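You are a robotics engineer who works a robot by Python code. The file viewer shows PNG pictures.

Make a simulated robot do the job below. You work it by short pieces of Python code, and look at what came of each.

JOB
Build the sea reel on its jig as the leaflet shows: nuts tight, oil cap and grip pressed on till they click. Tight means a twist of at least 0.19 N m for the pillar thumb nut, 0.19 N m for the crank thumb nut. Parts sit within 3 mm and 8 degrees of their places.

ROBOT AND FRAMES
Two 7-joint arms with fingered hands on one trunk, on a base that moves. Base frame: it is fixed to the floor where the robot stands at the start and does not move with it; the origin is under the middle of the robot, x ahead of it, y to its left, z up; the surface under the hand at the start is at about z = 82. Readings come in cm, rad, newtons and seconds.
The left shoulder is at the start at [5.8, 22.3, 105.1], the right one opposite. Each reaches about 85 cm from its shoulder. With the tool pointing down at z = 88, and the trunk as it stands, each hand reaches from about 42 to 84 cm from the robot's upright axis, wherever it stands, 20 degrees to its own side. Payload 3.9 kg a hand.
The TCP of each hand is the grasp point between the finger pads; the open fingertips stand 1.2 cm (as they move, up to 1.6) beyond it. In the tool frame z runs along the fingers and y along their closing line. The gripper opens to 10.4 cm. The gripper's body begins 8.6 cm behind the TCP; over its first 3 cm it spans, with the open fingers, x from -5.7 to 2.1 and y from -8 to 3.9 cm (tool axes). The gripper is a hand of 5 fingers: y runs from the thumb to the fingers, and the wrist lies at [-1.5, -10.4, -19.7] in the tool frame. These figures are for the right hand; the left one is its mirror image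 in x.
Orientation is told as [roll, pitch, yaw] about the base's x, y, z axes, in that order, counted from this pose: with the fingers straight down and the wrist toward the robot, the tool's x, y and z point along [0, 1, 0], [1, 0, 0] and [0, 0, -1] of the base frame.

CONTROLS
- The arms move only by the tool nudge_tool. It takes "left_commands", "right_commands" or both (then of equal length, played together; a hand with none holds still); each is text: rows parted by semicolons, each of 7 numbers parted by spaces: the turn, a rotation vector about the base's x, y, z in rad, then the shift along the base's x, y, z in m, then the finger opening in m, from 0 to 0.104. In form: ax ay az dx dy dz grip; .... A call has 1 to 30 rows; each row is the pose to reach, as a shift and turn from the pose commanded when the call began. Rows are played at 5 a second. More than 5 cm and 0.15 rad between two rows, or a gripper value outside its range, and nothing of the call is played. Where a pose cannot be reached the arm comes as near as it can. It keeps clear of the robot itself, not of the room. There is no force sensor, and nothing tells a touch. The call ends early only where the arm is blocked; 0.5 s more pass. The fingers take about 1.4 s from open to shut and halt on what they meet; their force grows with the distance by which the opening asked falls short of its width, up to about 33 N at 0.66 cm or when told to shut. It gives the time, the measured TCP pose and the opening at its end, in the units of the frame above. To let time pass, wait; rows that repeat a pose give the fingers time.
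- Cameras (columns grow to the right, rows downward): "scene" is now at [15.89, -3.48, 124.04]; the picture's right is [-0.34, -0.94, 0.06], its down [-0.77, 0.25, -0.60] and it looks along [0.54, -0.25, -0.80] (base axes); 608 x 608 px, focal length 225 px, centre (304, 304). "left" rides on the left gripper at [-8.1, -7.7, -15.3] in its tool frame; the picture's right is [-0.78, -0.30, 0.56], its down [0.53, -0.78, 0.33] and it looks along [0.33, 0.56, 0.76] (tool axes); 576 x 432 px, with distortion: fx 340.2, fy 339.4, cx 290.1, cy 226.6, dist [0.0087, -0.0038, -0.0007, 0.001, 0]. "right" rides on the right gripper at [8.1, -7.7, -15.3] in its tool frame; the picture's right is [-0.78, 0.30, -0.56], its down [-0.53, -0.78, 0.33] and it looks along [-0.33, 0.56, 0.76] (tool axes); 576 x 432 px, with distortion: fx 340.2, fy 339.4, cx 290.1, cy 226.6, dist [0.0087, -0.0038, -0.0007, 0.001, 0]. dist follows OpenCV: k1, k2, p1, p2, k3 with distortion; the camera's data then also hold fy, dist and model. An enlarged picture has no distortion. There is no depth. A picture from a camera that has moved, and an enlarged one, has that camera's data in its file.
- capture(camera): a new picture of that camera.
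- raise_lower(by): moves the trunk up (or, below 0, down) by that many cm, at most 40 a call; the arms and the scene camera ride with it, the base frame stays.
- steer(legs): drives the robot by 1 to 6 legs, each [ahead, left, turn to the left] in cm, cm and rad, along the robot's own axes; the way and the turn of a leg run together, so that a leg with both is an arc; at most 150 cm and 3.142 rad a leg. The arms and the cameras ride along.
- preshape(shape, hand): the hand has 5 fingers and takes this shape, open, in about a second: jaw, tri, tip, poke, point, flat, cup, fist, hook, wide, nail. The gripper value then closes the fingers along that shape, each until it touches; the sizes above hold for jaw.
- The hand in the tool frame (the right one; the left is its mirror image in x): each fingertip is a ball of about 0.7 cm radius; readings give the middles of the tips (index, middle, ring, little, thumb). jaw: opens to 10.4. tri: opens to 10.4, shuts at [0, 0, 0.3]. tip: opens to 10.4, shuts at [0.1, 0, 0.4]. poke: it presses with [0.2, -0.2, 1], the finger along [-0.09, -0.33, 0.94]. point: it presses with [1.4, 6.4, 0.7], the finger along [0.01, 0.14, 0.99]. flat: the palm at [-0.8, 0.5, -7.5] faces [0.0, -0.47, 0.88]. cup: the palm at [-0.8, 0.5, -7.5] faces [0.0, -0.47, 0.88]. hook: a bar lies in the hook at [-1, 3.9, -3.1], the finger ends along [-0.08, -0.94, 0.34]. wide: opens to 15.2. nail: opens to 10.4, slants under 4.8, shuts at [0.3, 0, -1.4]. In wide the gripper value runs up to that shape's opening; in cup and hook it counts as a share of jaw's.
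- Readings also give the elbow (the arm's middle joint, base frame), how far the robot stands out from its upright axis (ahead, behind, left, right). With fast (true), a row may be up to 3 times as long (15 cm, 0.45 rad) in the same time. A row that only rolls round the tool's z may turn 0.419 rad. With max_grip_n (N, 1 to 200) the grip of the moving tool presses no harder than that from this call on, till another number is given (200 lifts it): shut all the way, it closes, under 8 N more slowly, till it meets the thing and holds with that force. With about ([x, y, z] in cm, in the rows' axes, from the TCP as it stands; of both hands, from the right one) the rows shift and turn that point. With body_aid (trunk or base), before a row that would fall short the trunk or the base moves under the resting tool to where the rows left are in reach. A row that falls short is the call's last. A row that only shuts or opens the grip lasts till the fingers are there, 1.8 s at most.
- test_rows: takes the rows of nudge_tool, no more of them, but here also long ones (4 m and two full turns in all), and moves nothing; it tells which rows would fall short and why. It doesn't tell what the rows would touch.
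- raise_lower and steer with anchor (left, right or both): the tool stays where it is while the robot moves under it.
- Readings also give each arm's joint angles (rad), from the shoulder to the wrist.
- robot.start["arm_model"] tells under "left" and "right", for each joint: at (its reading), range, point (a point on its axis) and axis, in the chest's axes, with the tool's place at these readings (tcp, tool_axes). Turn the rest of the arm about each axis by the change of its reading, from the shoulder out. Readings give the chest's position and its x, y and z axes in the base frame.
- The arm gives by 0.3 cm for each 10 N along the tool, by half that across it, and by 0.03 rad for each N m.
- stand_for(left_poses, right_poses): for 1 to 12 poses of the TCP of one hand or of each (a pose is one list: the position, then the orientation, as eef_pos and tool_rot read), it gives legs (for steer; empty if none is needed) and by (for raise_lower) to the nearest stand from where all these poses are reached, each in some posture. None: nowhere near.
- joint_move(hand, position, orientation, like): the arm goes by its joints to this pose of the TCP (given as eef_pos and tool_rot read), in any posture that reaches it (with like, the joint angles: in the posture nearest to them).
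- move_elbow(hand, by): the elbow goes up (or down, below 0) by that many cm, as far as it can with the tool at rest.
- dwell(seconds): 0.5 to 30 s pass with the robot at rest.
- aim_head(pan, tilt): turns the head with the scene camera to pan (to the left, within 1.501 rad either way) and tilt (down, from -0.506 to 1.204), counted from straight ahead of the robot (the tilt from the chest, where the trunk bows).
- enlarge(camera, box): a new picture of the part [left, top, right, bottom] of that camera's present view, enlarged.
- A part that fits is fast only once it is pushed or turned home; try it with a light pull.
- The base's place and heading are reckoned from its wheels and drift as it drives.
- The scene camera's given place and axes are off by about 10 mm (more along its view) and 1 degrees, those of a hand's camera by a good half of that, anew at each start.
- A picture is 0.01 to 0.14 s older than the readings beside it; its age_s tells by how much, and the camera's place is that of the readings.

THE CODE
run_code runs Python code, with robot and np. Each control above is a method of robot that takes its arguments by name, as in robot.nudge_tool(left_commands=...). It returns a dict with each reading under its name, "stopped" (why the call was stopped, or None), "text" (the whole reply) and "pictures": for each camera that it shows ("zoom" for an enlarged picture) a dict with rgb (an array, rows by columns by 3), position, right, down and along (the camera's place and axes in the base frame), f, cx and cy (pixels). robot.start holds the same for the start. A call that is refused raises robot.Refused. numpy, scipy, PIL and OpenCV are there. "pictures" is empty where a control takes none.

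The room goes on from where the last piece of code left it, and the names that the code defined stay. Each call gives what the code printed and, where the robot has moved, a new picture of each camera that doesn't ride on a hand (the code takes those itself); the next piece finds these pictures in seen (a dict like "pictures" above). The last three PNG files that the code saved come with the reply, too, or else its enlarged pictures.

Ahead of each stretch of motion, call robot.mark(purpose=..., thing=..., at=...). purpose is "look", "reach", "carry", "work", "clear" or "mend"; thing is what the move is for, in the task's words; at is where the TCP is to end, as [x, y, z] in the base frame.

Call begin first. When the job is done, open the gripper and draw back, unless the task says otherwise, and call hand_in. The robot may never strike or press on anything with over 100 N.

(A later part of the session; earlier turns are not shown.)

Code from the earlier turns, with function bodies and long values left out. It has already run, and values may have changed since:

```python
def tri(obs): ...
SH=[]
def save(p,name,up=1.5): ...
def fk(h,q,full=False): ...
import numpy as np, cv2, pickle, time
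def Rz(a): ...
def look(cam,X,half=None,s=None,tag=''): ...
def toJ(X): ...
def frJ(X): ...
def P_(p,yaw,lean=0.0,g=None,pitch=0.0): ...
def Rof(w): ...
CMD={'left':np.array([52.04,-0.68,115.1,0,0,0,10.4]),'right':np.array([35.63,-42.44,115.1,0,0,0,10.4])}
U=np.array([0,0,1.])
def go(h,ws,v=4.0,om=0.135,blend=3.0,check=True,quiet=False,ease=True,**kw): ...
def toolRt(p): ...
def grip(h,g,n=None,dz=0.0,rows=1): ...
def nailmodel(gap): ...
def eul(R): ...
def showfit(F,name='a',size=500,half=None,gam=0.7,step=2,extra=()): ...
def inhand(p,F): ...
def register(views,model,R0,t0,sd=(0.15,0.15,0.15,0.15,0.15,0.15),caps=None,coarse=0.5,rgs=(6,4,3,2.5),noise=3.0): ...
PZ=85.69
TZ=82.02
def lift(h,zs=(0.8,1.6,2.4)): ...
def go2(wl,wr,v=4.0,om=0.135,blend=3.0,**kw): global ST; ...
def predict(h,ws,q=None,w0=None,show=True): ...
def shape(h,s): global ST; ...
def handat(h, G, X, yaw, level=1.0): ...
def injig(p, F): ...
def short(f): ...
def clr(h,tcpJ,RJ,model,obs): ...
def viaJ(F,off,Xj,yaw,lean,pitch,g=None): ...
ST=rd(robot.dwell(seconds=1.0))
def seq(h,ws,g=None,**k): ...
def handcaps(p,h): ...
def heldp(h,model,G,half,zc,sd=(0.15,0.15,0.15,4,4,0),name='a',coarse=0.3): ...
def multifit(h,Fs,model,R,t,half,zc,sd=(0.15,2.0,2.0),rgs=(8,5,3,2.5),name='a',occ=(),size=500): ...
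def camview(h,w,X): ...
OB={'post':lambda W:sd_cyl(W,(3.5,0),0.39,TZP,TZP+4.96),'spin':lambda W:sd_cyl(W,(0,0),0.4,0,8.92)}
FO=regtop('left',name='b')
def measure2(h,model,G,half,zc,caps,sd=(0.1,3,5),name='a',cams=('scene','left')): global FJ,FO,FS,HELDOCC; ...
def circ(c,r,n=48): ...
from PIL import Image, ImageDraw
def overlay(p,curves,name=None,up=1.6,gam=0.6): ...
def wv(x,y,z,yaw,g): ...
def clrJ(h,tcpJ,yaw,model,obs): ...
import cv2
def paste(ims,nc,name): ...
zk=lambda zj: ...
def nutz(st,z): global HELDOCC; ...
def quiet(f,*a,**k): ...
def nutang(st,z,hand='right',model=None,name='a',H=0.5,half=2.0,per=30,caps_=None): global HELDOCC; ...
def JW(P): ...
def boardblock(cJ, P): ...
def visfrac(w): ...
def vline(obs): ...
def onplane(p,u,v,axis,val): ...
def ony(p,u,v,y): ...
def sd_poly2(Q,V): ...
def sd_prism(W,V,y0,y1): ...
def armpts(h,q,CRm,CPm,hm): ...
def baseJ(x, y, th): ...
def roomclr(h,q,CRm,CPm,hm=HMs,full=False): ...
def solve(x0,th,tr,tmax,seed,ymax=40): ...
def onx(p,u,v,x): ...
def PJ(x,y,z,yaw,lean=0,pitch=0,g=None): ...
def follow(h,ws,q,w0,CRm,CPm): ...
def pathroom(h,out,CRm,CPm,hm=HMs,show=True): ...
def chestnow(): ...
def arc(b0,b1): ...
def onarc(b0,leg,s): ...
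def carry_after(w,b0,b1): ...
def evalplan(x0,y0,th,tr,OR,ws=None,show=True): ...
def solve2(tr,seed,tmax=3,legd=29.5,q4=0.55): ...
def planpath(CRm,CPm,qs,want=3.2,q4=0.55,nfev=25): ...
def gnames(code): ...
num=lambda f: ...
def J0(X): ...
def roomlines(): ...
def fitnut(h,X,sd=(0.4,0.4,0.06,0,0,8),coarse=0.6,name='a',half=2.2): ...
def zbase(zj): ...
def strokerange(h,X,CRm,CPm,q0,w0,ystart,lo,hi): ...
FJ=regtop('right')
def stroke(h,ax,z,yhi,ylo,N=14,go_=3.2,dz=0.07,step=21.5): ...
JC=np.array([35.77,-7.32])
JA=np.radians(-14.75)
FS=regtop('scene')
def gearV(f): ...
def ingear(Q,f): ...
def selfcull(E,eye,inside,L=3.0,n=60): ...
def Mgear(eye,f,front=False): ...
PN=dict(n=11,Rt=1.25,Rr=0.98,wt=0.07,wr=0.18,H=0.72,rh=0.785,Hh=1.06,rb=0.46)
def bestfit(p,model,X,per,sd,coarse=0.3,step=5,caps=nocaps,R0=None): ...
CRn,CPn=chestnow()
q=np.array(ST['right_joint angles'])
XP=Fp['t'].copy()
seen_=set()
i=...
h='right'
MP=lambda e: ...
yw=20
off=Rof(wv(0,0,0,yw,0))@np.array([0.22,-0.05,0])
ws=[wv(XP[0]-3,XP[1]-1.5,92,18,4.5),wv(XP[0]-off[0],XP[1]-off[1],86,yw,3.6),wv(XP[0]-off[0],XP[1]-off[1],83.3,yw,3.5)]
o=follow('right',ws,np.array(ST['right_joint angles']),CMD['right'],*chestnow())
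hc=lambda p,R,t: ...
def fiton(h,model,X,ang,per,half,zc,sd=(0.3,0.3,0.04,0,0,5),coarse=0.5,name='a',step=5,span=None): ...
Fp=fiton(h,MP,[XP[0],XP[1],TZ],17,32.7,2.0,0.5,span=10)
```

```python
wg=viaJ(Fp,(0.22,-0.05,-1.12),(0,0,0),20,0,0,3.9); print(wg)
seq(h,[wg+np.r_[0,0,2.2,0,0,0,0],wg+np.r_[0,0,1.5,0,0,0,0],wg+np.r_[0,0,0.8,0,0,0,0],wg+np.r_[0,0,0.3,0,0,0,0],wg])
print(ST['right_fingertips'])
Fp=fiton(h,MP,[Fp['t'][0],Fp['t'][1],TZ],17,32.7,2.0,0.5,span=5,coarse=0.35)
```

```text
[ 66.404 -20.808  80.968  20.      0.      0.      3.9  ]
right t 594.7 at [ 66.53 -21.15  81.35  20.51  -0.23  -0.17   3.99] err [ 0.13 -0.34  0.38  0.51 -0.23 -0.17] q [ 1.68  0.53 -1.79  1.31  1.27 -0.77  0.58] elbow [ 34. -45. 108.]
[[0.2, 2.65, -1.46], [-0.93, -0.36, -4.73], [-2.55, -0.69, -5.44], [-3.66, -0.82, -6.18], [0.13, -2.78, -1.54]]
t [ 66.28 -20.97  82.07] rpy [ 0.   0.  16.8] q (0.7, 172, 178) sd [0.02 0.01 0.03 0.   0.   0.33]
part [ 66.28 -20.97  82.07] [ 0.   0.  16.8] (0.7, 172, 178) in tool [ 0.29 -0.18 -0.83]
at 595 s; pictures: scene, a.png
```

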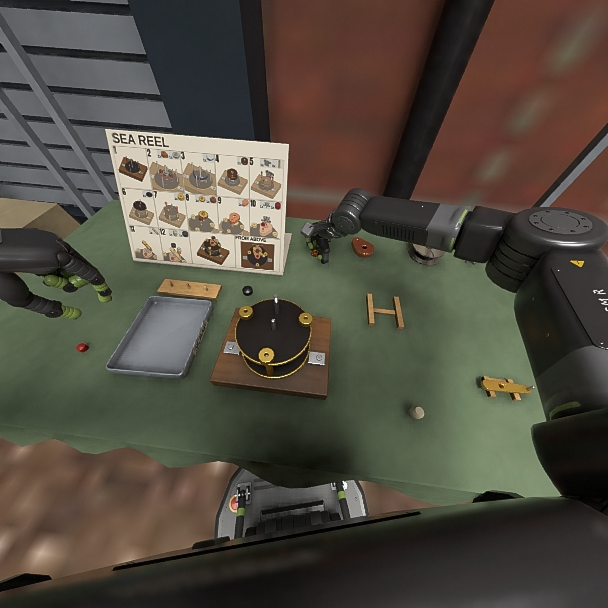

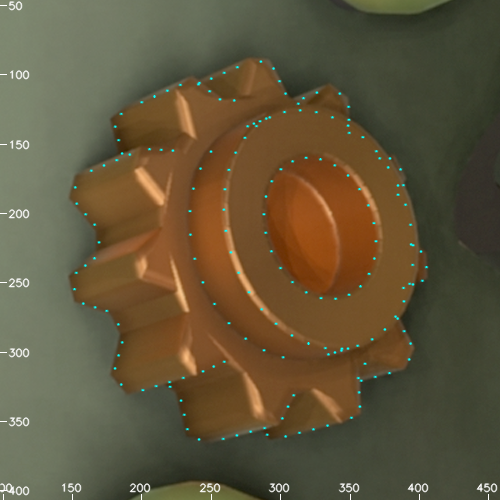

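```python
Gq=inhand(Fp['views'][0],Fp)
grip(h,0,6)
robot.mark(purpose='carry',thing='pinion',at=[float(JC[0]),float(JC[1]),92.2])
lift(h,(0.8,1.6,2.4))
Gq=heldp(h,MP,Gq,2.0,0.5,sd=(0.2,0.2,0.2,5,5,6))
print(ST['right_fingertips'],np.degrees(Gq[0][:2,2]))
```

```text
right t 595.4 at [ 66.54 -21.1   81.25  20.51  -0.11  -0.17   3.07] err [ 0.14 -0.29  0.28  0.51 -0.11 -0.17] q [ 1.68  0.53 -1.79  1.31  1.27 -0.77  0.58] elbow [ 34. -45. 108.]
   tips [[0.28, 1.99, -1.37], [-0.93, -0.36, -4.73], [-2.55, -0.69, -5.44], [-3.66, -0.82, -6.18], [0.21, -2.32, -1.49]] chest [1.85, -7.2, 109.06]
right t 596.5 at [ 66.38 -21.2   83.33  20.51  -0.29   0.11   1.66] err [-0.02 -0.39 -0.04  0.51 -0.29  0.11] q [ 1.71  0.54 -1.77  1.33  1.3  -0.81  0.56] elbow [ 34. -45. 109.]
   tips [[0.28, 1.47, -1.31], [-0.92, -0.36, -5.09], [-2.58, -0.66, -5.84], [-3.64, -0.79, -6.42], [0.35, -1.72, -1.53]] chest [1.89, -7.19, 109.0]
t [ 66.13 -20.91  84.22] rpy [ 0.3  0.5 14. ] q (0.43, 133, 133) sd [0.04 0.02 0.05 0.55 0.54 0.47]
in hand [ 0.4  -0.19 -0.96] turned [0.2 0.4 2.9]
[[0.28, 1.47, -1.31], [-0.92, -0.36, -5.09], [-2.58, -0.66, -5.84], [-3.64, -0.79, -6.42], [0.35, -1.72, -1.53]] [-0.659  0.32 ]
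at 597 s; pictures: scene, a.png
```

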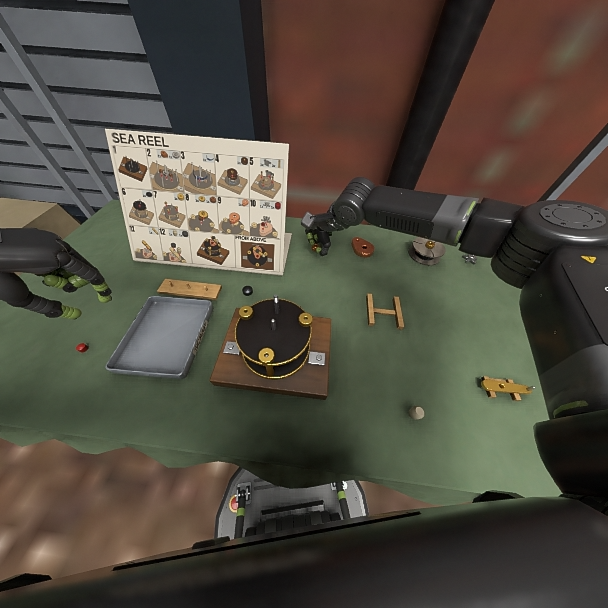

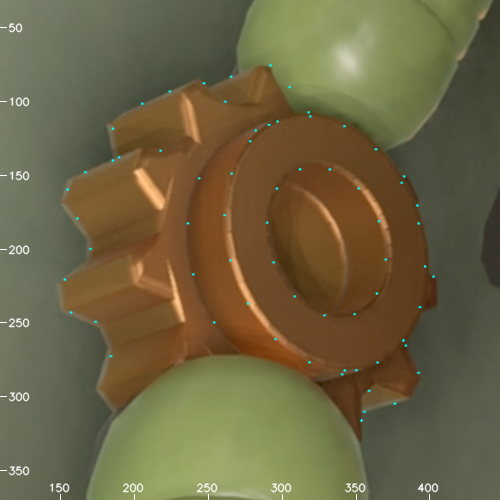

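```python
def rectleaf(p,src,dst,cen,half,size=700,up=2.5):
    src=np.array(src,float); src=(src+0.5)/up-0.5; dst=np.array(dst,float)
    if len(src)==3: M=np.linalg.solve(np.c_[dst,np.ones(3)],src); f=lambda Q:np.c_[Q,np.ones(len(Q))]@M
    else:
        Hm,_=cv2.findHomography(dst,src); f=lambda Q:cv2.perspectiveTransform(Q[None].astype(float),Hm)[0]
    g=np.linspace(half,-half,size); Xg,Yg=np.meshgrid(g+cen[0],g+cen[1],indexing='ij'); uv=f(np.c_[Xg.ravel(),Yg.ravel()]).reshape(size,size,2).astype(np.float32)
    I=cv2.remap(p['rgb'],uv[...,0],uv[...,1],cv2.INTER_CUBIC); I=(255*np.clip(I/200.,0,1)**0.8).astype(np.uint8)
    cv2.line(I,(size//2,0),(size//2,size),(0,255,255),1); cv2.line(I,(0,size//2),(size,size//2),(0,255,255),1); return Image.fromarray(I)
N3p=[(1.995,5.475),(-5.815,0),(1.995,-5.475)]
I1=rectleaf(SH[40],[(852,762),(1017,902),(1226,715)],N3p,(-0.6,0.2),2.6)
I2=rectleaf(SH[39],[(60,328),(240,483),(474,276)],N3p,(-0.6,0.2),2.6)
paste([I1,I2],2,'a')
Image.fromarray(SH[45]['rgb']).resize((1440,1080),Image.LANCZOS).save('b.png')
```

```text
at 597 s; pictures: a.png, b.png
```

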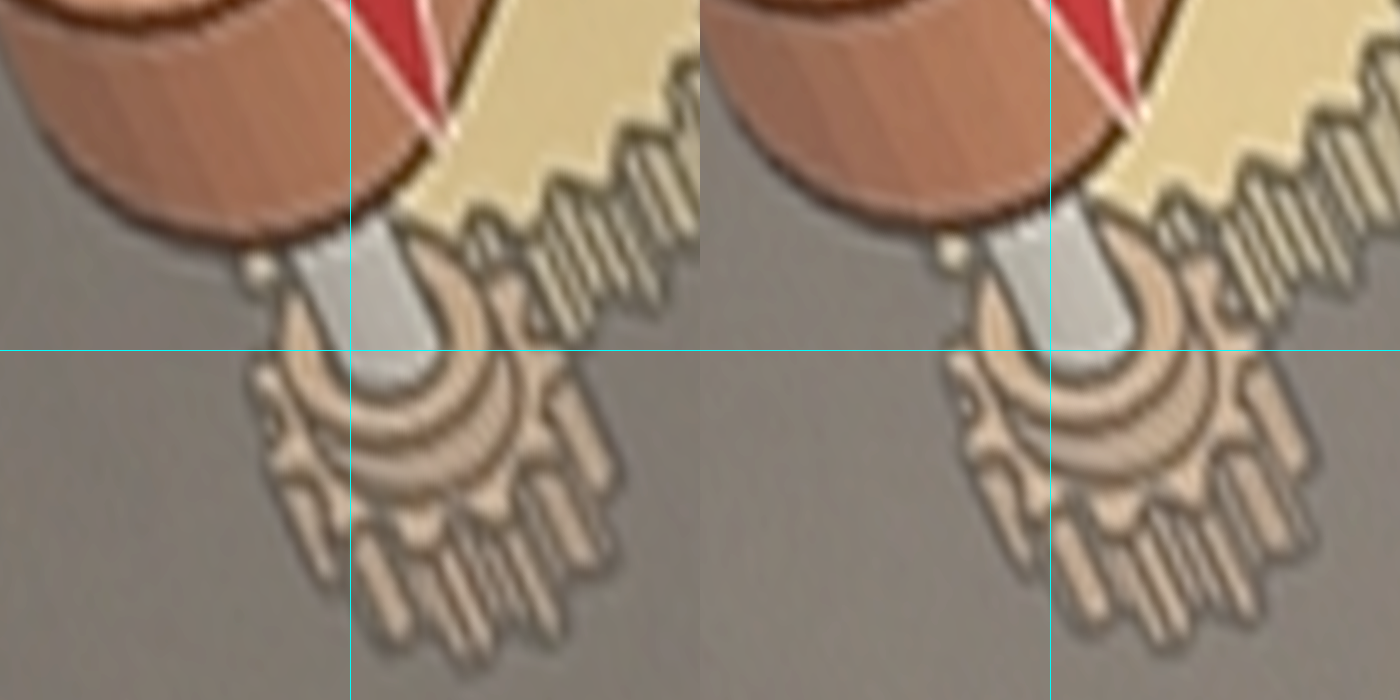

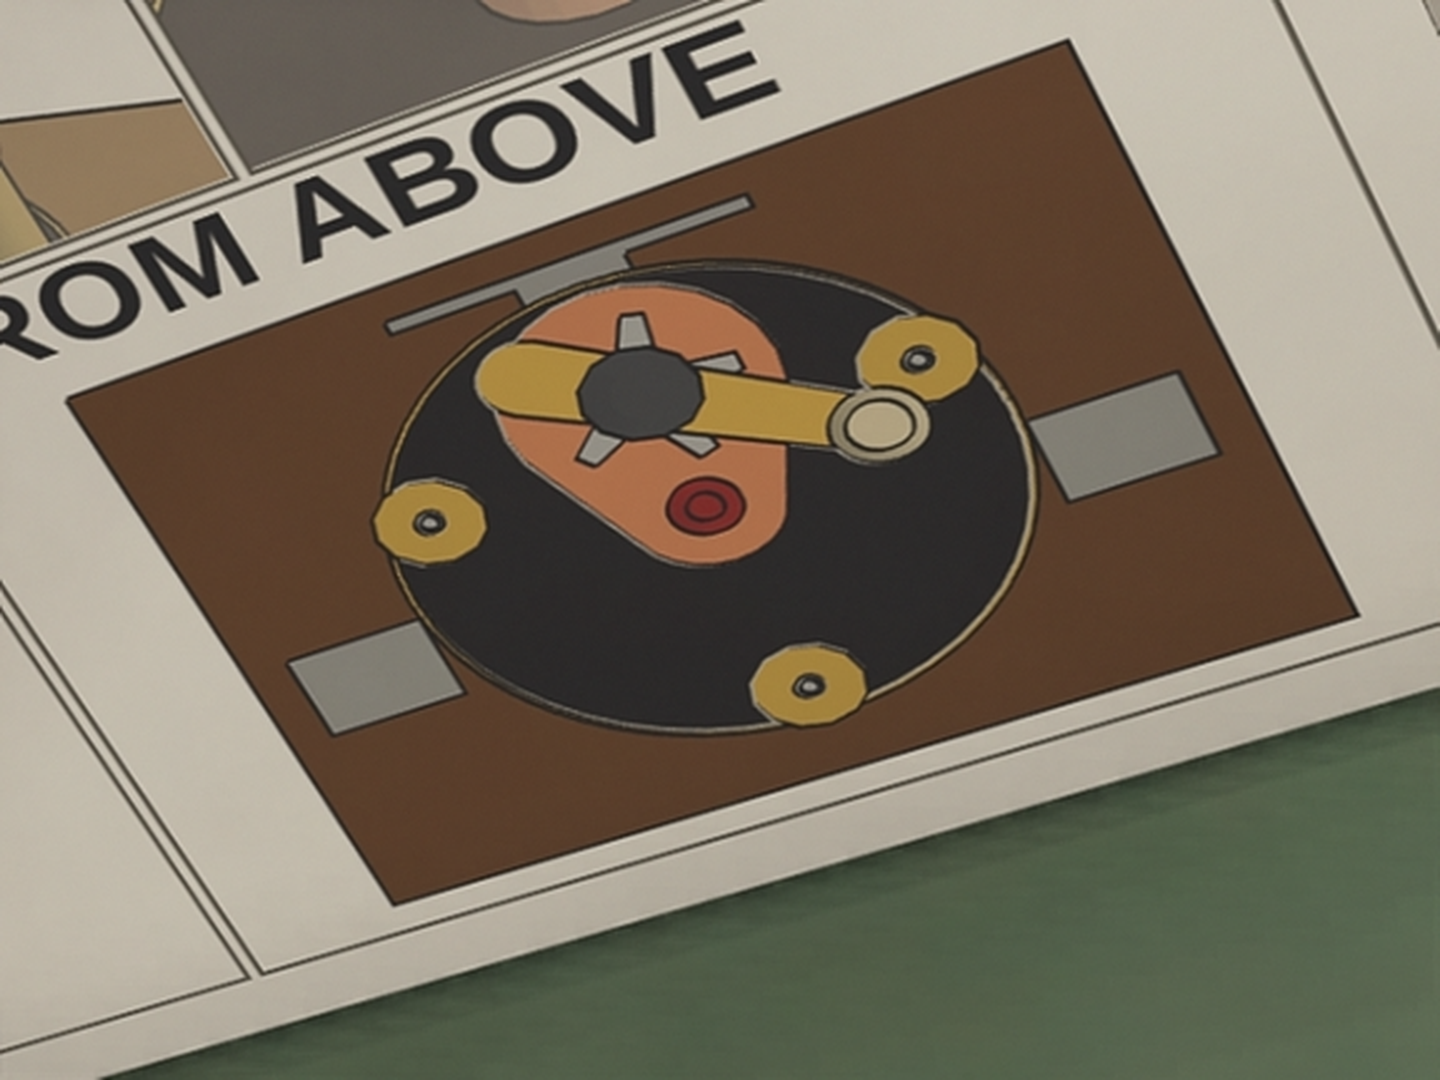

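```python
cs=np.array([(68,399),(1070,40),(1359,615),(394,905)],np.float32); Hs=cv2.getPerspectiveTransform(cs,np.array([(0,0),(1,0),(1,1),(0,1)],np.float32))
tf=lambda P:cv2.perspectiveTransform(np.array(P,float)[None],Hs)[0]
Af=np.linalg.solve(np.c_[tf([(430,522),(808,686),(917,359)]),np.ones(3)],np.array(N3p))
L2J=lambda P:np.c_[tf(P),np.ones(len(P))]@Af
print(L2J(cs).round(2))
pts=dict(spindle=(706,506),post=(641,394),grip=(880,425),tail=(474,378),s1=(632,314),s2=(740,361),s3=(711,451),s4=(586,463))
for k,v in pts.items():
    X=L2J([v])[0]; d=X-L2J([pts['post']])[0]; print(k,X.round(2),'from post',np.hypot(*d).round(2),np.degrees(np.arctan2(d[1],d[0])).round(1))
I=rectleaf(SH[45],cs,L2J(cs),(1.5,0),7.5,size=1000); I.save('a.png')
```

```text
[[  8.49  11.07]
 [  8.49 -11.11]
 [ -8.5  -11.12]
 [ -8.51  11.05]]
spindle [-0.01 -0.02] from post 3.5 -179.8
post [ 3.48 -0.01] from post 0.0 0.0
grip [ 0.61 -4.14] from post 5.03 -124.8
tail [5.36 2.96] from post 3.52 57.7
s1 [ 5.6 -0.7] from post 2.22 -18.0
s2 [ 3.47 -2.2 ] from post 2.19 -90.4
s3 [ 1.39 -0.71] from post 2.2 -161.4
s4 [2.17 1.79] from post 2.22 126.1
at 597 s; pictures: a.png
```

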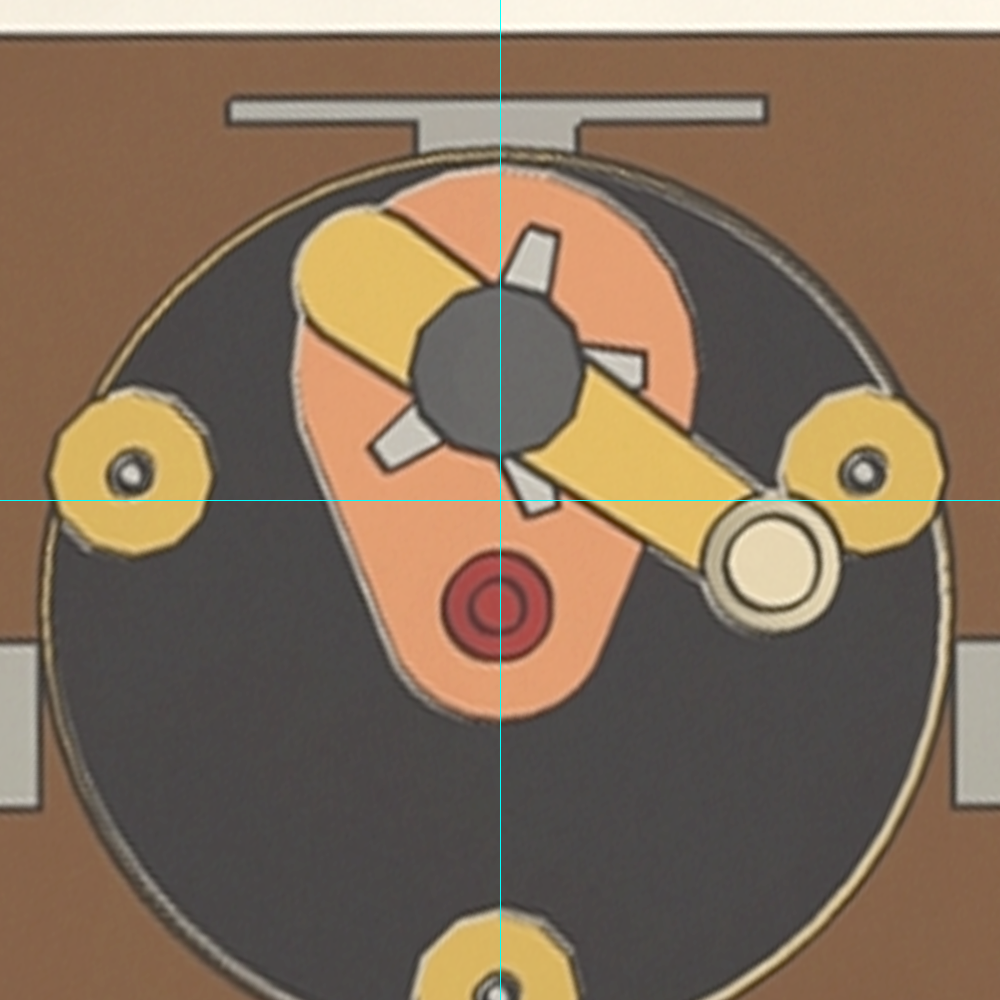

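```python
def tcpJ_for(G,Xj,yaw): 
    RJ=Rz(-JA)@Rof(wv(0,0,0,yaw,0)); return np.array(Xj)-RJ@G[1],RJ
for y in (-87,-70,-60,-54,-48,110,115,120):
    for zz in (7.1,):
        t_,RJ=tcpJ_for(Gq,(0,0,zz),y); print(y,round((eul(RJ@Gq[0])[2]+13+16.36)%32.73-16.36,1),clr('right',t_,RJ,nailmodel(2.0),OB)[:3],clr('right',t_,RJ,nailmodel(3.0),OB)[:3])
CRn,CPn=chestnow(); q=np.array(ST['right_joint angles'])
LW=P_([43,21,96],-102,0,2.5,-12)
for y in (-56,112):
    wt=handat('right',Gq,[JC[0],JC[1],PZ+9.6],y); wt[6]=0
    ws=[wv(XP[0]-2,XP[1]-1,90,20,0),wv(48,-15,100,(20+y)/2,0),wt+np.r_[0,0,4.5,0,0,0,0],wt]
    o=follow('right',ws,q,CMD['right'],CRn,CPn); print(y,all(x[2] for x in o),o[-1][1].round(2),toJ(CRn@fk('right',o[-1][1],True)[2][3]+CPn).round(0),camview('right',wt,[[JC[0],JC[1],PZ+8.9]]))
print(predict('left',[LW])[-1][0])
```

```text
-87 -0.3 [(0.25, 'spin:7'), (0.41, 'nR:1'), (1.83, 'nL:4')] [(0.06, 'nR:1'), (0.25, 'spin:7'), (1.76, 'nL:4')]
-70 -16.0 [(0.25, 'spin:7'), (0.62, 'nR:1'), (1.94, 'post:0')] [(0.25, 'spin:7'), (0.29, 'nR:1'), (1.97, 'post:0')]
-60 -6.0 [(0.25, 'spin:7'), (0.94, 'nR:6'), (1.44, 'post:2')] [(0.25, 'spin:7'), (0.75, 'nR:1'), (1.54, 'post:2')]
-54 -0.0 [(0.25, 'spin:7'), (0.99, 'nR:6'), (1.1, 'post:2')] [(0.25, 'spin:7'), (0.99, 'nR:6'), (1.19, 'post:2')]
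-48 6.0 [(0.25, 'spin:7'), (0.77, 'post:2'), (1.07, 'nF:4')] [(0.25, 'spin:7'), (0.86, 'post:2'), (0.94, 'nF:4')]
110 0.3 [(0.25, 'spin:7'), (0.37, 'post:11'), (0.54, 'nR:4')] [(0.25, 'nR:4'), (0.25, 'spin:7'), (0.37, 'post:11')]
115 5.3 [(0.25, 'spin:7'), (0.61, 'post:11'), (0.78, 'nR:4')] [(0.25, 'spin:7'), (0.53, 'nR:4'), (0.61, 'post:11')]
120 10.3 [(0.25, 'spin:7'), (0.87, 'post:11'), (1.05, 'nR:4')] [(0.25, 'spin:7'), (0.85, 'nR:4'), (0.87, 'post:11')]
-56 True [ 2.1   0.01 -1.7   1.98  1.73 -1.93  2.84] [  5. -20. 121.] (array([[287., 289.,  18.]]), array([ 38.,   3., 109.]))
112 True [ 1.75  0.56 -1.46  1.96  2.03 -1.13 -0.63] [  8. -37. 111.] (array([[287., 289.,  18.]]), array([ 31., -17., 109.]))
left ok True lowest elbow [ 10.  48. 110.] end q [ 1.99  1.23 -1.8   1.64  2.51 -1.44 -1.4 ] end elbow [ 19.  45. 112.]
[ 19.084  45.245 111.672]
at 597 s; pictures: none, as the robot has not moved
```

```python
wt=handat('right',Gq,[JC[0],JC[1],PZ+9.6],-54); wt[6]=0
LW=P_([42.3,20.6,96],-102.5,0,2.5,-12)
go2([LW],[wv(XP[0]-2,XP[1]-1.5,90,20,0),wv(50,-16,100,-15,0),wt+np.r_[0,0,4.5,0,0,0,0],wt],v=3.5)
PINC=[((0,0,0.4),(0,0,0.5),1.25)]
Gq,F=measure2('right',MP,Gq,2.0,0.5,PINC)
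```

```text
left t 600.5 at [  42.49   20.17   95.99 -102.5    -0.11  -11.97    2.4 ] err [ 0.19 -0.43 -0.01 -0.   -0.11  0.03] q [ 1.96  1.23 -1.77  1.68  2.5  -1.43 -1.38] elbow [ 19.  45. 112.]
   tips [[-0.02, 2.03, 0.42], [0.86, -0.43, -4.72], [2.52, -0.64, -5.45], [3.64, -0.8, -6.24], [0.03, -2.11, 0.34]] chest [1.7, -7.06, 109.12]
right t 600.5 at [ 35.65  -8.01  94.36 -53.4   -0.97  -0.4    1.48] err [ 0.1  -0.29  0.02  0.6  -0.32 -0.08] q [ 2.3  -0.02 -1.85  2.    1.82 -1.71  2.76] elbow [ 32. -28. 127.]
t [35.75 -7.42 85.7 ] rpy [ -0.2  -0.  -15. ] q (0.25, 499, 545) sd [0.01 0.01 0.02 0.08 0.1  0.17]
t [35.88 -7.29 85.71] rpy [ -0.2  -0.6 -14.7] q (0.27, 537, 540) sd [0.02 0.01 0.04 0.09 0.09 0.09]
t [35.77 -7.6  85.68] rpy [ -0.2  -0.2 -15. ] q (0.47, 765, 769) sd [0.01 0.03 0.01 0.05 0.05 0.08]
hand only: part in jig [ 0.17 -0.24  9.52] [ -0.2   0.1 -45. ]
t [ 0.19 -0.17  9.47] rpy [  0.2   1.2 -45.9] q [('right', 0.63, 131), ('scene', 1.11, 16), ('left', 0.78, 76)] sd [0.01 0.01 0.01 0.33 0.36 0.31]
   in hand [ 0.47 -0.22 -0.91] shift [ 0.07 -0.03  0.05] turned [1.  0.6 0.9]
at 601 s; pictures: scene, a.png
```

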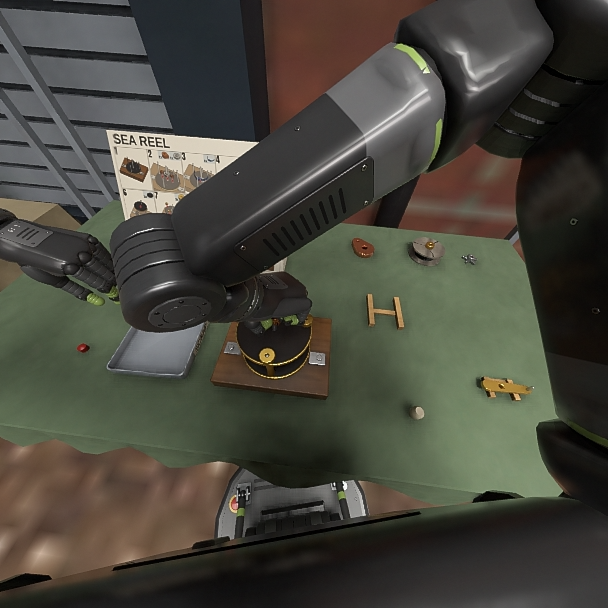

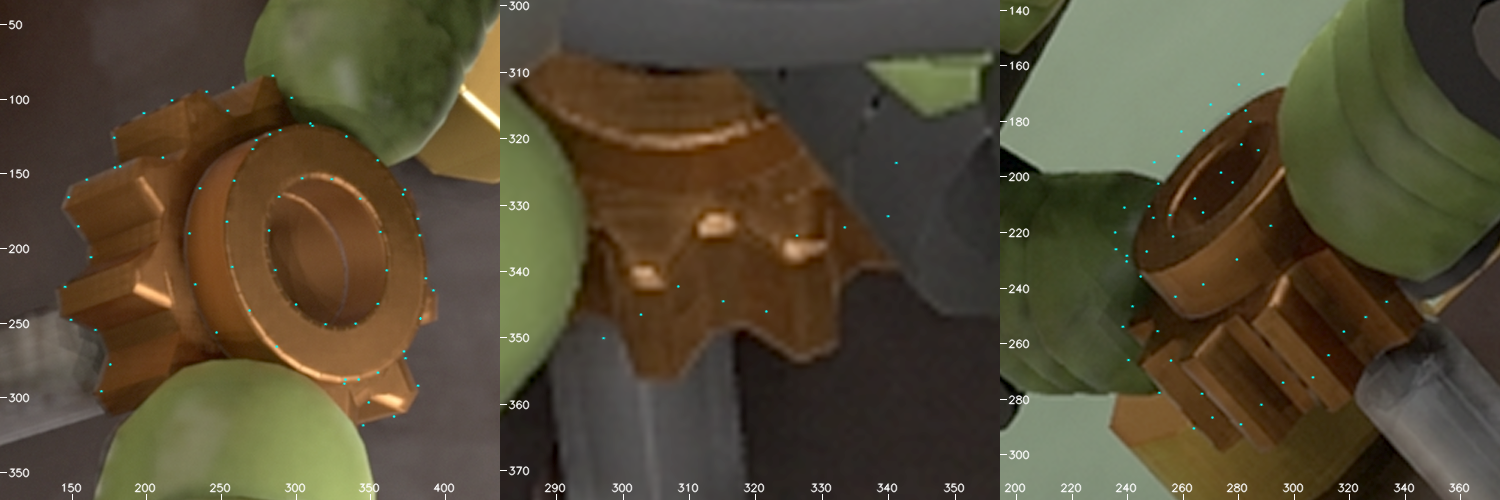

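```python
import inspect, time
print(short(measure2)[:6000])
print('-----')
print(short(multifit)[:6000])
```

```text
shot + NULL h call1 =>b; SH .pop + NULL|self call0 pop_top fromhand + NULL b, G call2 unpack_sequence =>R, t; Rz + NULL JA unary_negative call1 R @ =>Rj; Rz + NULL JA unary_negative call1 t np .r_ JC PZ L2 [] - @ =>tj; partocc + NULL Rj, tj caps call3 =>HELDOCC; regtop + NULL h call1 =>FJ; h FJ build_map =>Fs; cams get_iter for_iter =>c; c 'scene' bool(==) if_false regtop + NULL 'scene' call1 copy =>FS; Fs, c store_subscr jump_backward regtop + NULL c call1 copy =>FO; Fs, c store_subscr jump_backward end_for pop_top L0 =>HELDOCC; partinjig + NULL FJ G call2 unpack_sequence =>Rj, tj; print + NULL 'hand only: part in jig' tj .round + NULL|self 2 call1 eul + NULL Rj call1 .round + NULL|self 1 call1 call3 pop_top np .hypot + NULL|self tj 0 [] 3.5 - tj 1 [] call2 1 bool(>) if_false 3.5 0 TZP L3 3.5 0 TZP 4.7 + L3 0.4 L3 L1 jump_forward L0 np .hypot + NULL|self tj 0 [] tj 1 [] call2 1 bool(>) if_false 0 0 TZP L3 (0, 0, 8.6) 0.42 L3 L1 jump_forward L0 + =>pins; multifit + NULL h, Fs model, Rj tj, half zc, sd name TOPOCC pins + ('sd', 'name', 'occ') call_kw unpack_sequence =>G2; =>F; print + NULL '   in hand' G2 1 [] .round + NULL|self 2 call1 'shift' G2 1 [] G 1 [] - .round + NULL|self 2 call1 'turned' np .degrees + NULL|self Rot .from_matrix + NULL|self G2 0 [] G 0 [] .T @ call1 .as_rotvec + NULL|self call0 call1 .round + NULL|self 1 call1 call6 pop_top G2 F L2 RET;
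-----
h, Fs contains_op if_false h L1 Fs get_iter c swap L0 swap get_iter for_iter =>c, c; h bool(!=) if_true jump_backward c list_append jump_backward end_for pop_top swap =>c; + jump_forward list + NULL Fs call1 =>cams; cams get_iter c swap L0 swap get_iter for_iter =>c; injig + NULL look + NULL c, Fs c [] 'R' [] t R 0 0 zc L3 @ + @ Fs, c [] 't' [] + half ('half',) call_kw Fs, c [] call2 list_append jump_backward end_for pop_top =>vs; =>c; np .r_ np .ones + NULL|self 3 call1 sd 0 [] * np .radians + NULL|self sd 1 [] call1 L1 2 * np .radians + NULL|self max + NULL sd 2 [] 0.001 call2 call1 L3 [] =>sc; np .zeros + NULL|self 6 call1 =>x; R t L2 <fn> make_function set_function_attribute closure =>pose; rgs get_iter extended_arg for_iter =>rg; L0 =>data; vs get_iter extended_arg for_iter =>p; pose x call1 unpack_sequence =>Rr; =>tt; camRt + NULL p call1 1 [] =>tc; model tc tt - Rr @ call1 =>E; np .concatenate + NULL|self E get_iter e swap L0 swap get_iter for_iter =>e; e 0 [] list_append jump_backward end_for pop_top swap =>e; call1 =>P; np .concatenate + NULL|self E get_iter e swap L0 swap get_iter for_iter =>e; e 1 [] list_append jump_backward end_for pop_top swap =>e; call1 =>T; P Rr .T @ tt + =>Wp; occluded + NULL tc Wp handcaps + NULL p 'left' call2 handcaps + NULL p 'right' call2 + occ get_iter a b r swap L0 swap get_iter for_iter unpack_sequence =>a; =>b; =>r; np .array + NULL|self a float call2 np .array + NULL|self b float call2 r L3 list_append jump_backward end_for pop_top swap =>r; =>b; =>a; + call3 =>oc; proj + NULL p Wp call2 =>uv; p 'rgb' [] .shape None 2 binary_slice unpack_sequence =>H_; =>Wd; np .where + NULL|self oc unary_invert uv None None : 0 L2 [] 4 > & uv None None : 0 L2 [] Wd 5 - < & uv None None : 1 L2 [] 4 > & uv None None : 1 L2 [] H_ 5 - < & call1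 0 [] =>ok; len + NULL ok call1 5 bool(>=) if_true extended_arg jump_backward data .append + NULL|self p P ok [] L2 tuple + NULL findedges + NULL p Wp ok [] T Rr .T @ ok [] rg max + NULL 0.9 rg 4 / call2 call5 call1 + call1 pop_top extended_arg jump_backward end_for pop_top (False,) data pose sc L3 <fn> make_function set_function_attribute closure set_function_attribute defaults =>res; least_squares + NULL res x sc 12 ('x_scale', 'max_nfev') call_kw =>r; r .x =>x; extended_arg jump_backward end_for pop_top pose x call1 unpack_sequence =>Rr; =>tt; np .sqrt + NULL|self np .diag + NULL|self np .linalg .inv + NULL|self r .jac .T r .jac @ call1 call1 call1 =>S; dict + NULL Rr tt data get_iter d swap L0 swap get_iter for_iter =>d; d 0 [] list_append jump_backward end_for pop_top swap =>d; data get_iter d swap L0 swap get_iter for_iter =>d; d 1 [] Rr .T @ tt + list_append jump_backward end_for pop_top swap =>d; zip + NULL data res x True call2 call2 get_iter d e swap L0 swap get_iter for_iter unpack_sequence =>d; =>e; d 0 [] 'cam' [] round + NULL float + NULL np .median + NULL|self np .abs + NULL|self e call1 call1 call1 2 call2 len + NULL e call1 L3 list_append jump_backward end_for pop_top swap =>e; =>d; S L0 (1, 1, 1, 57.3, 57.3, 57.3) list_extend * x ('R', 't', 'views', 'pts', 'q', 'sd', 'x') call_kw =>F; showfit + NULL F name, size call3 F 'ts' store_subscr h ('left', 'right') contains_op if_false inhand + NULL vs 0 [] F call2 F L2 RET; None F L2 RET; swap pop_top swap =>c; reraise swap pop_top swap =>c; reraise swap pop_top swap =>e; reraise swap pop_top swap =>e; reraise swap pop_top swap =>r; =>b; =>a; reraise swap pop_top swap =>d; reraise swap pop_top swap =>d; reraise swap pop_top swap =>e; =>d; reraise
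at 601 s; pictures: none, as the robot has not moved
```

```python
Xw=frJ(np.array([0.1,-0.1,9.4]))
print(Xw)
pa=look('right',Xw,half=2.4); pb=look('scene',Xw,half=2.6); pc=look('left',Xw,half=2.6)
save(pa,'a',1.5); save(pb,'b',1.4); save(pc,'c',1.5)
print(FJ.keys(), FS.keys() if isinstance(FS,dict) else type(FS))
for F_ in (FJ,FS,FO): print(F_['t'].round(2), F_['q'] if 'q' in F_ else None)
```

```text
[35.841 -7.442  9.4  ]
dict_keys(['R', 't', 'pts', 'views', 'q', 'sd', 'x', 'ts', 'cmd']) dict_keys(['R', 't', 'pts', 'views', 'q', 'sd', 'x', 'ts'])
[35.75 -7.42 85.7 ] (0.25, 499, 545)
[35.88 -7.29 85.71] (0.27, 537, 540)
[35.77 -7.6  85.68] (0.47, 765, 769)
at 601 s; pictures: a.png, b.png, c.png
```

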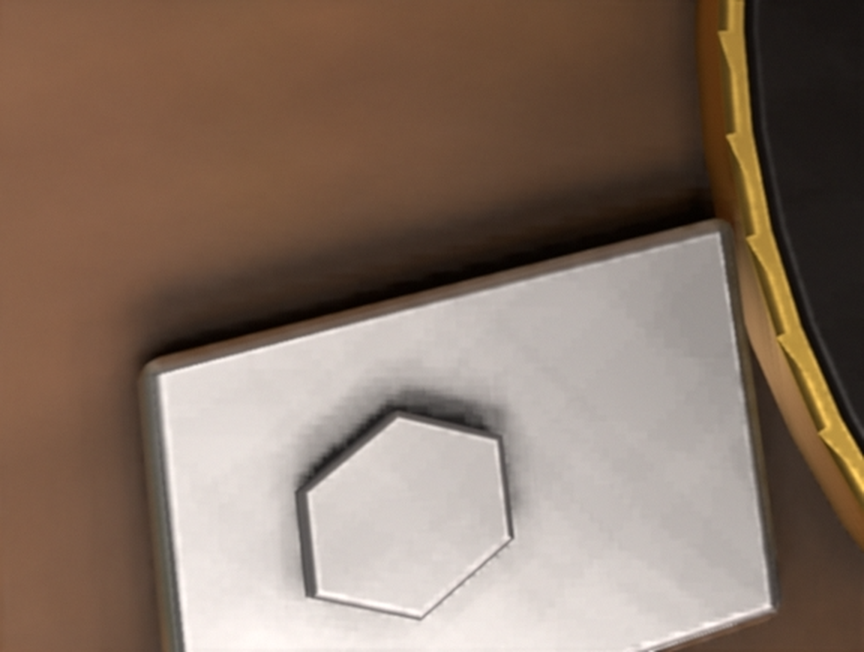

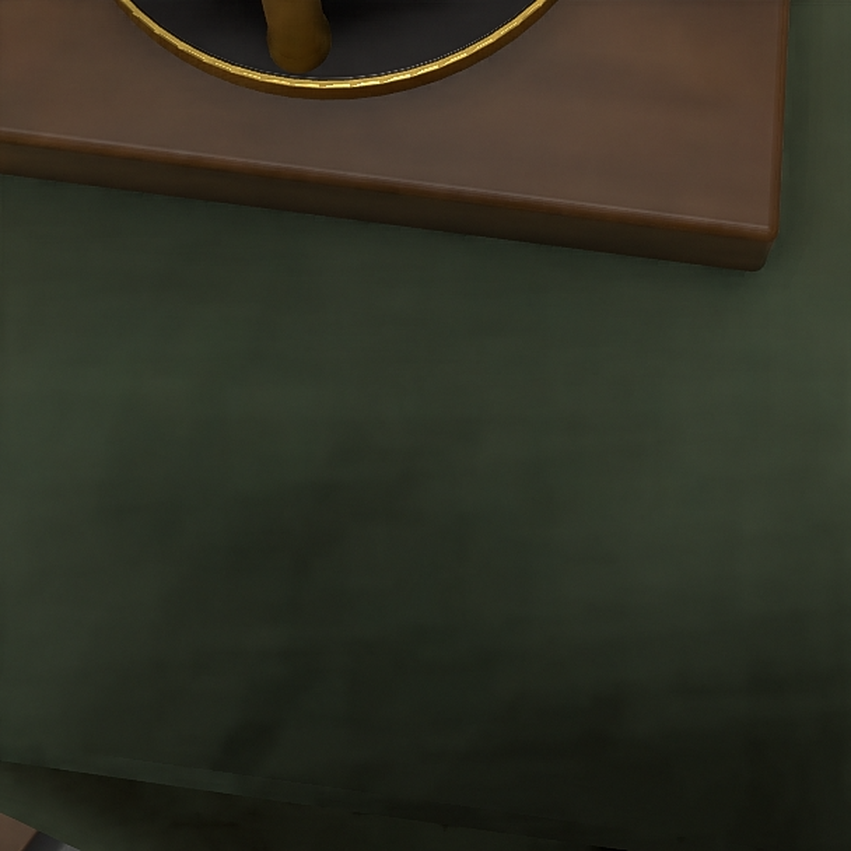

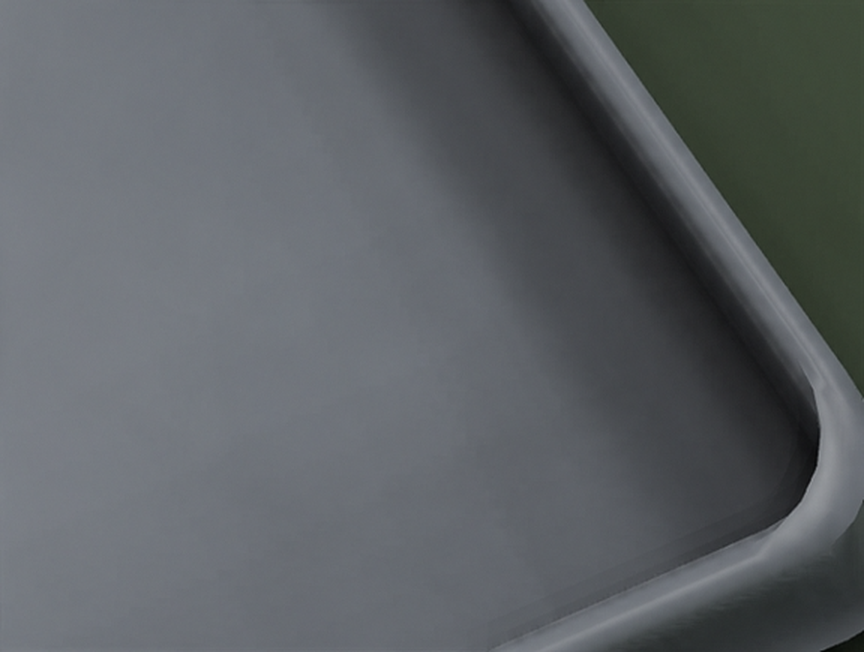

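```python
def inF(F,X): return F['R']@np.array(X,float)+F['t']
XJ=np.array([0.1,-0.1,9.4])
pa=injig(look('right',inF(FJ,XJ),half=2.4),FJ); pb=injig(look('scene',inF(FS,XJ),half=2.6),FS); pc=injig(look('left',inF(FO,XJ),half=2.6),FO)
def axes_ov(p,name,up):
    cv=[(circ([0,0,8.92],0.4),(0,255,0)),(circ([3.5,0,11.41],0.385),(0,255,0)),(np.array([[0,0,6.45],[0,0,8.92]]),(0,255,255))]
    overlay(p,cv,name,up=up)
axes_ov(pa,'a',1.5);axes_ov(pb,'b',1.4);axes_ov(pc,'c',1.5)
print(pa['rgb'].shape,pb['rgb'].shape,pc['rgb'].shape)
```

```text
(435, 576, 3) (608, 608, 3) (435, 576, 3)
at 601 s; pictures: a.png, b.png, c.png
```

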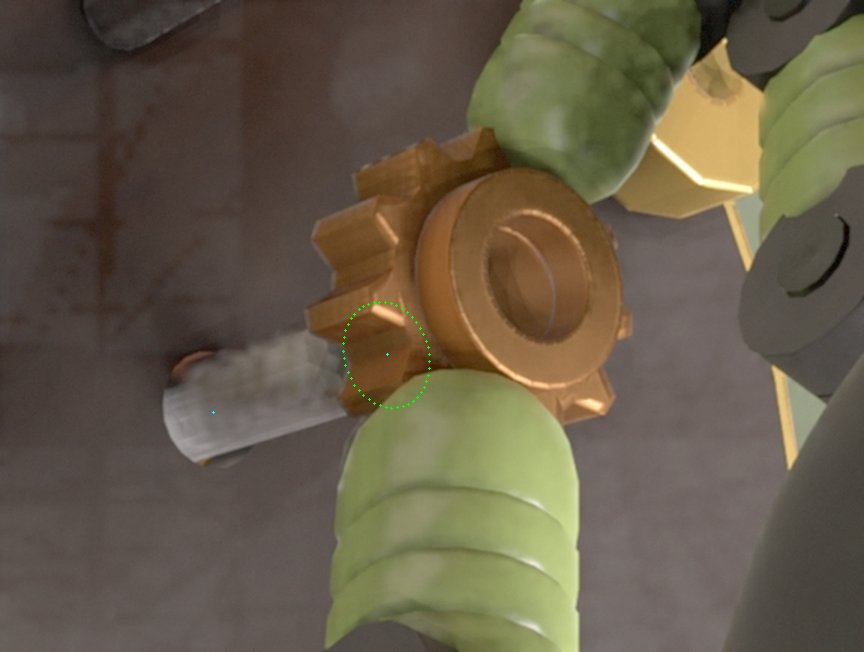

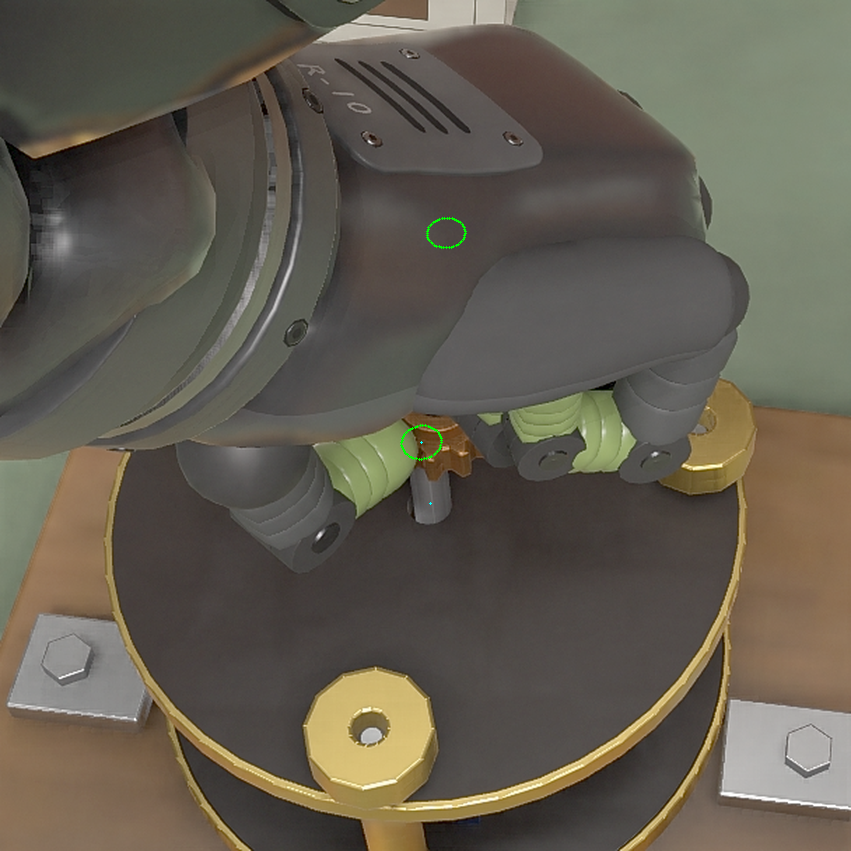

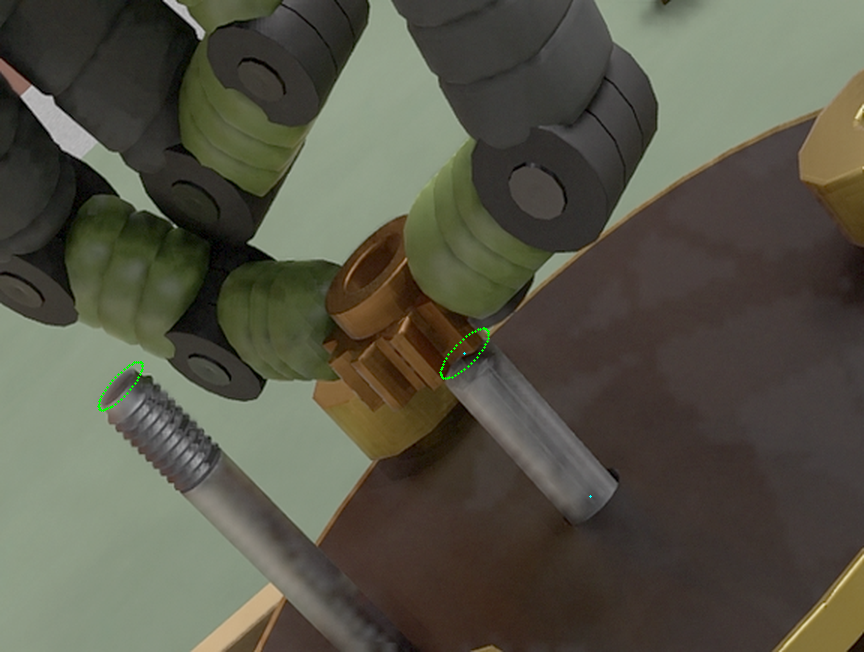

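```python
Xh=tri([(pa,537/1.5,278/1.5),(pc,372/1.5,267/1.5)])
print(Xh)
Xh=np.array(Xh[0] if isinstance(Xh,tuple) else Xh)
for p,n,up in ((pa,'a',1.5),(pb,'b',1.4),(pc,'c',1.5)):
    cv=[(circ(Xh,0.78),(0,255,0)),(circ(Xh,0.462),(0,255,0)),(circ(Xh-[0,0,0.365],1.215),(0,255,255)),(circ(Xh-[0,0,1.115],1.215),(255,0,255))]
    overlay(p,cv,n,up=up)
```

```text
(array([ 0.228, -0.397, 10.325]), [0.01, 0.01])
at 601 s; pictures: a.png, b.png, c.png
```

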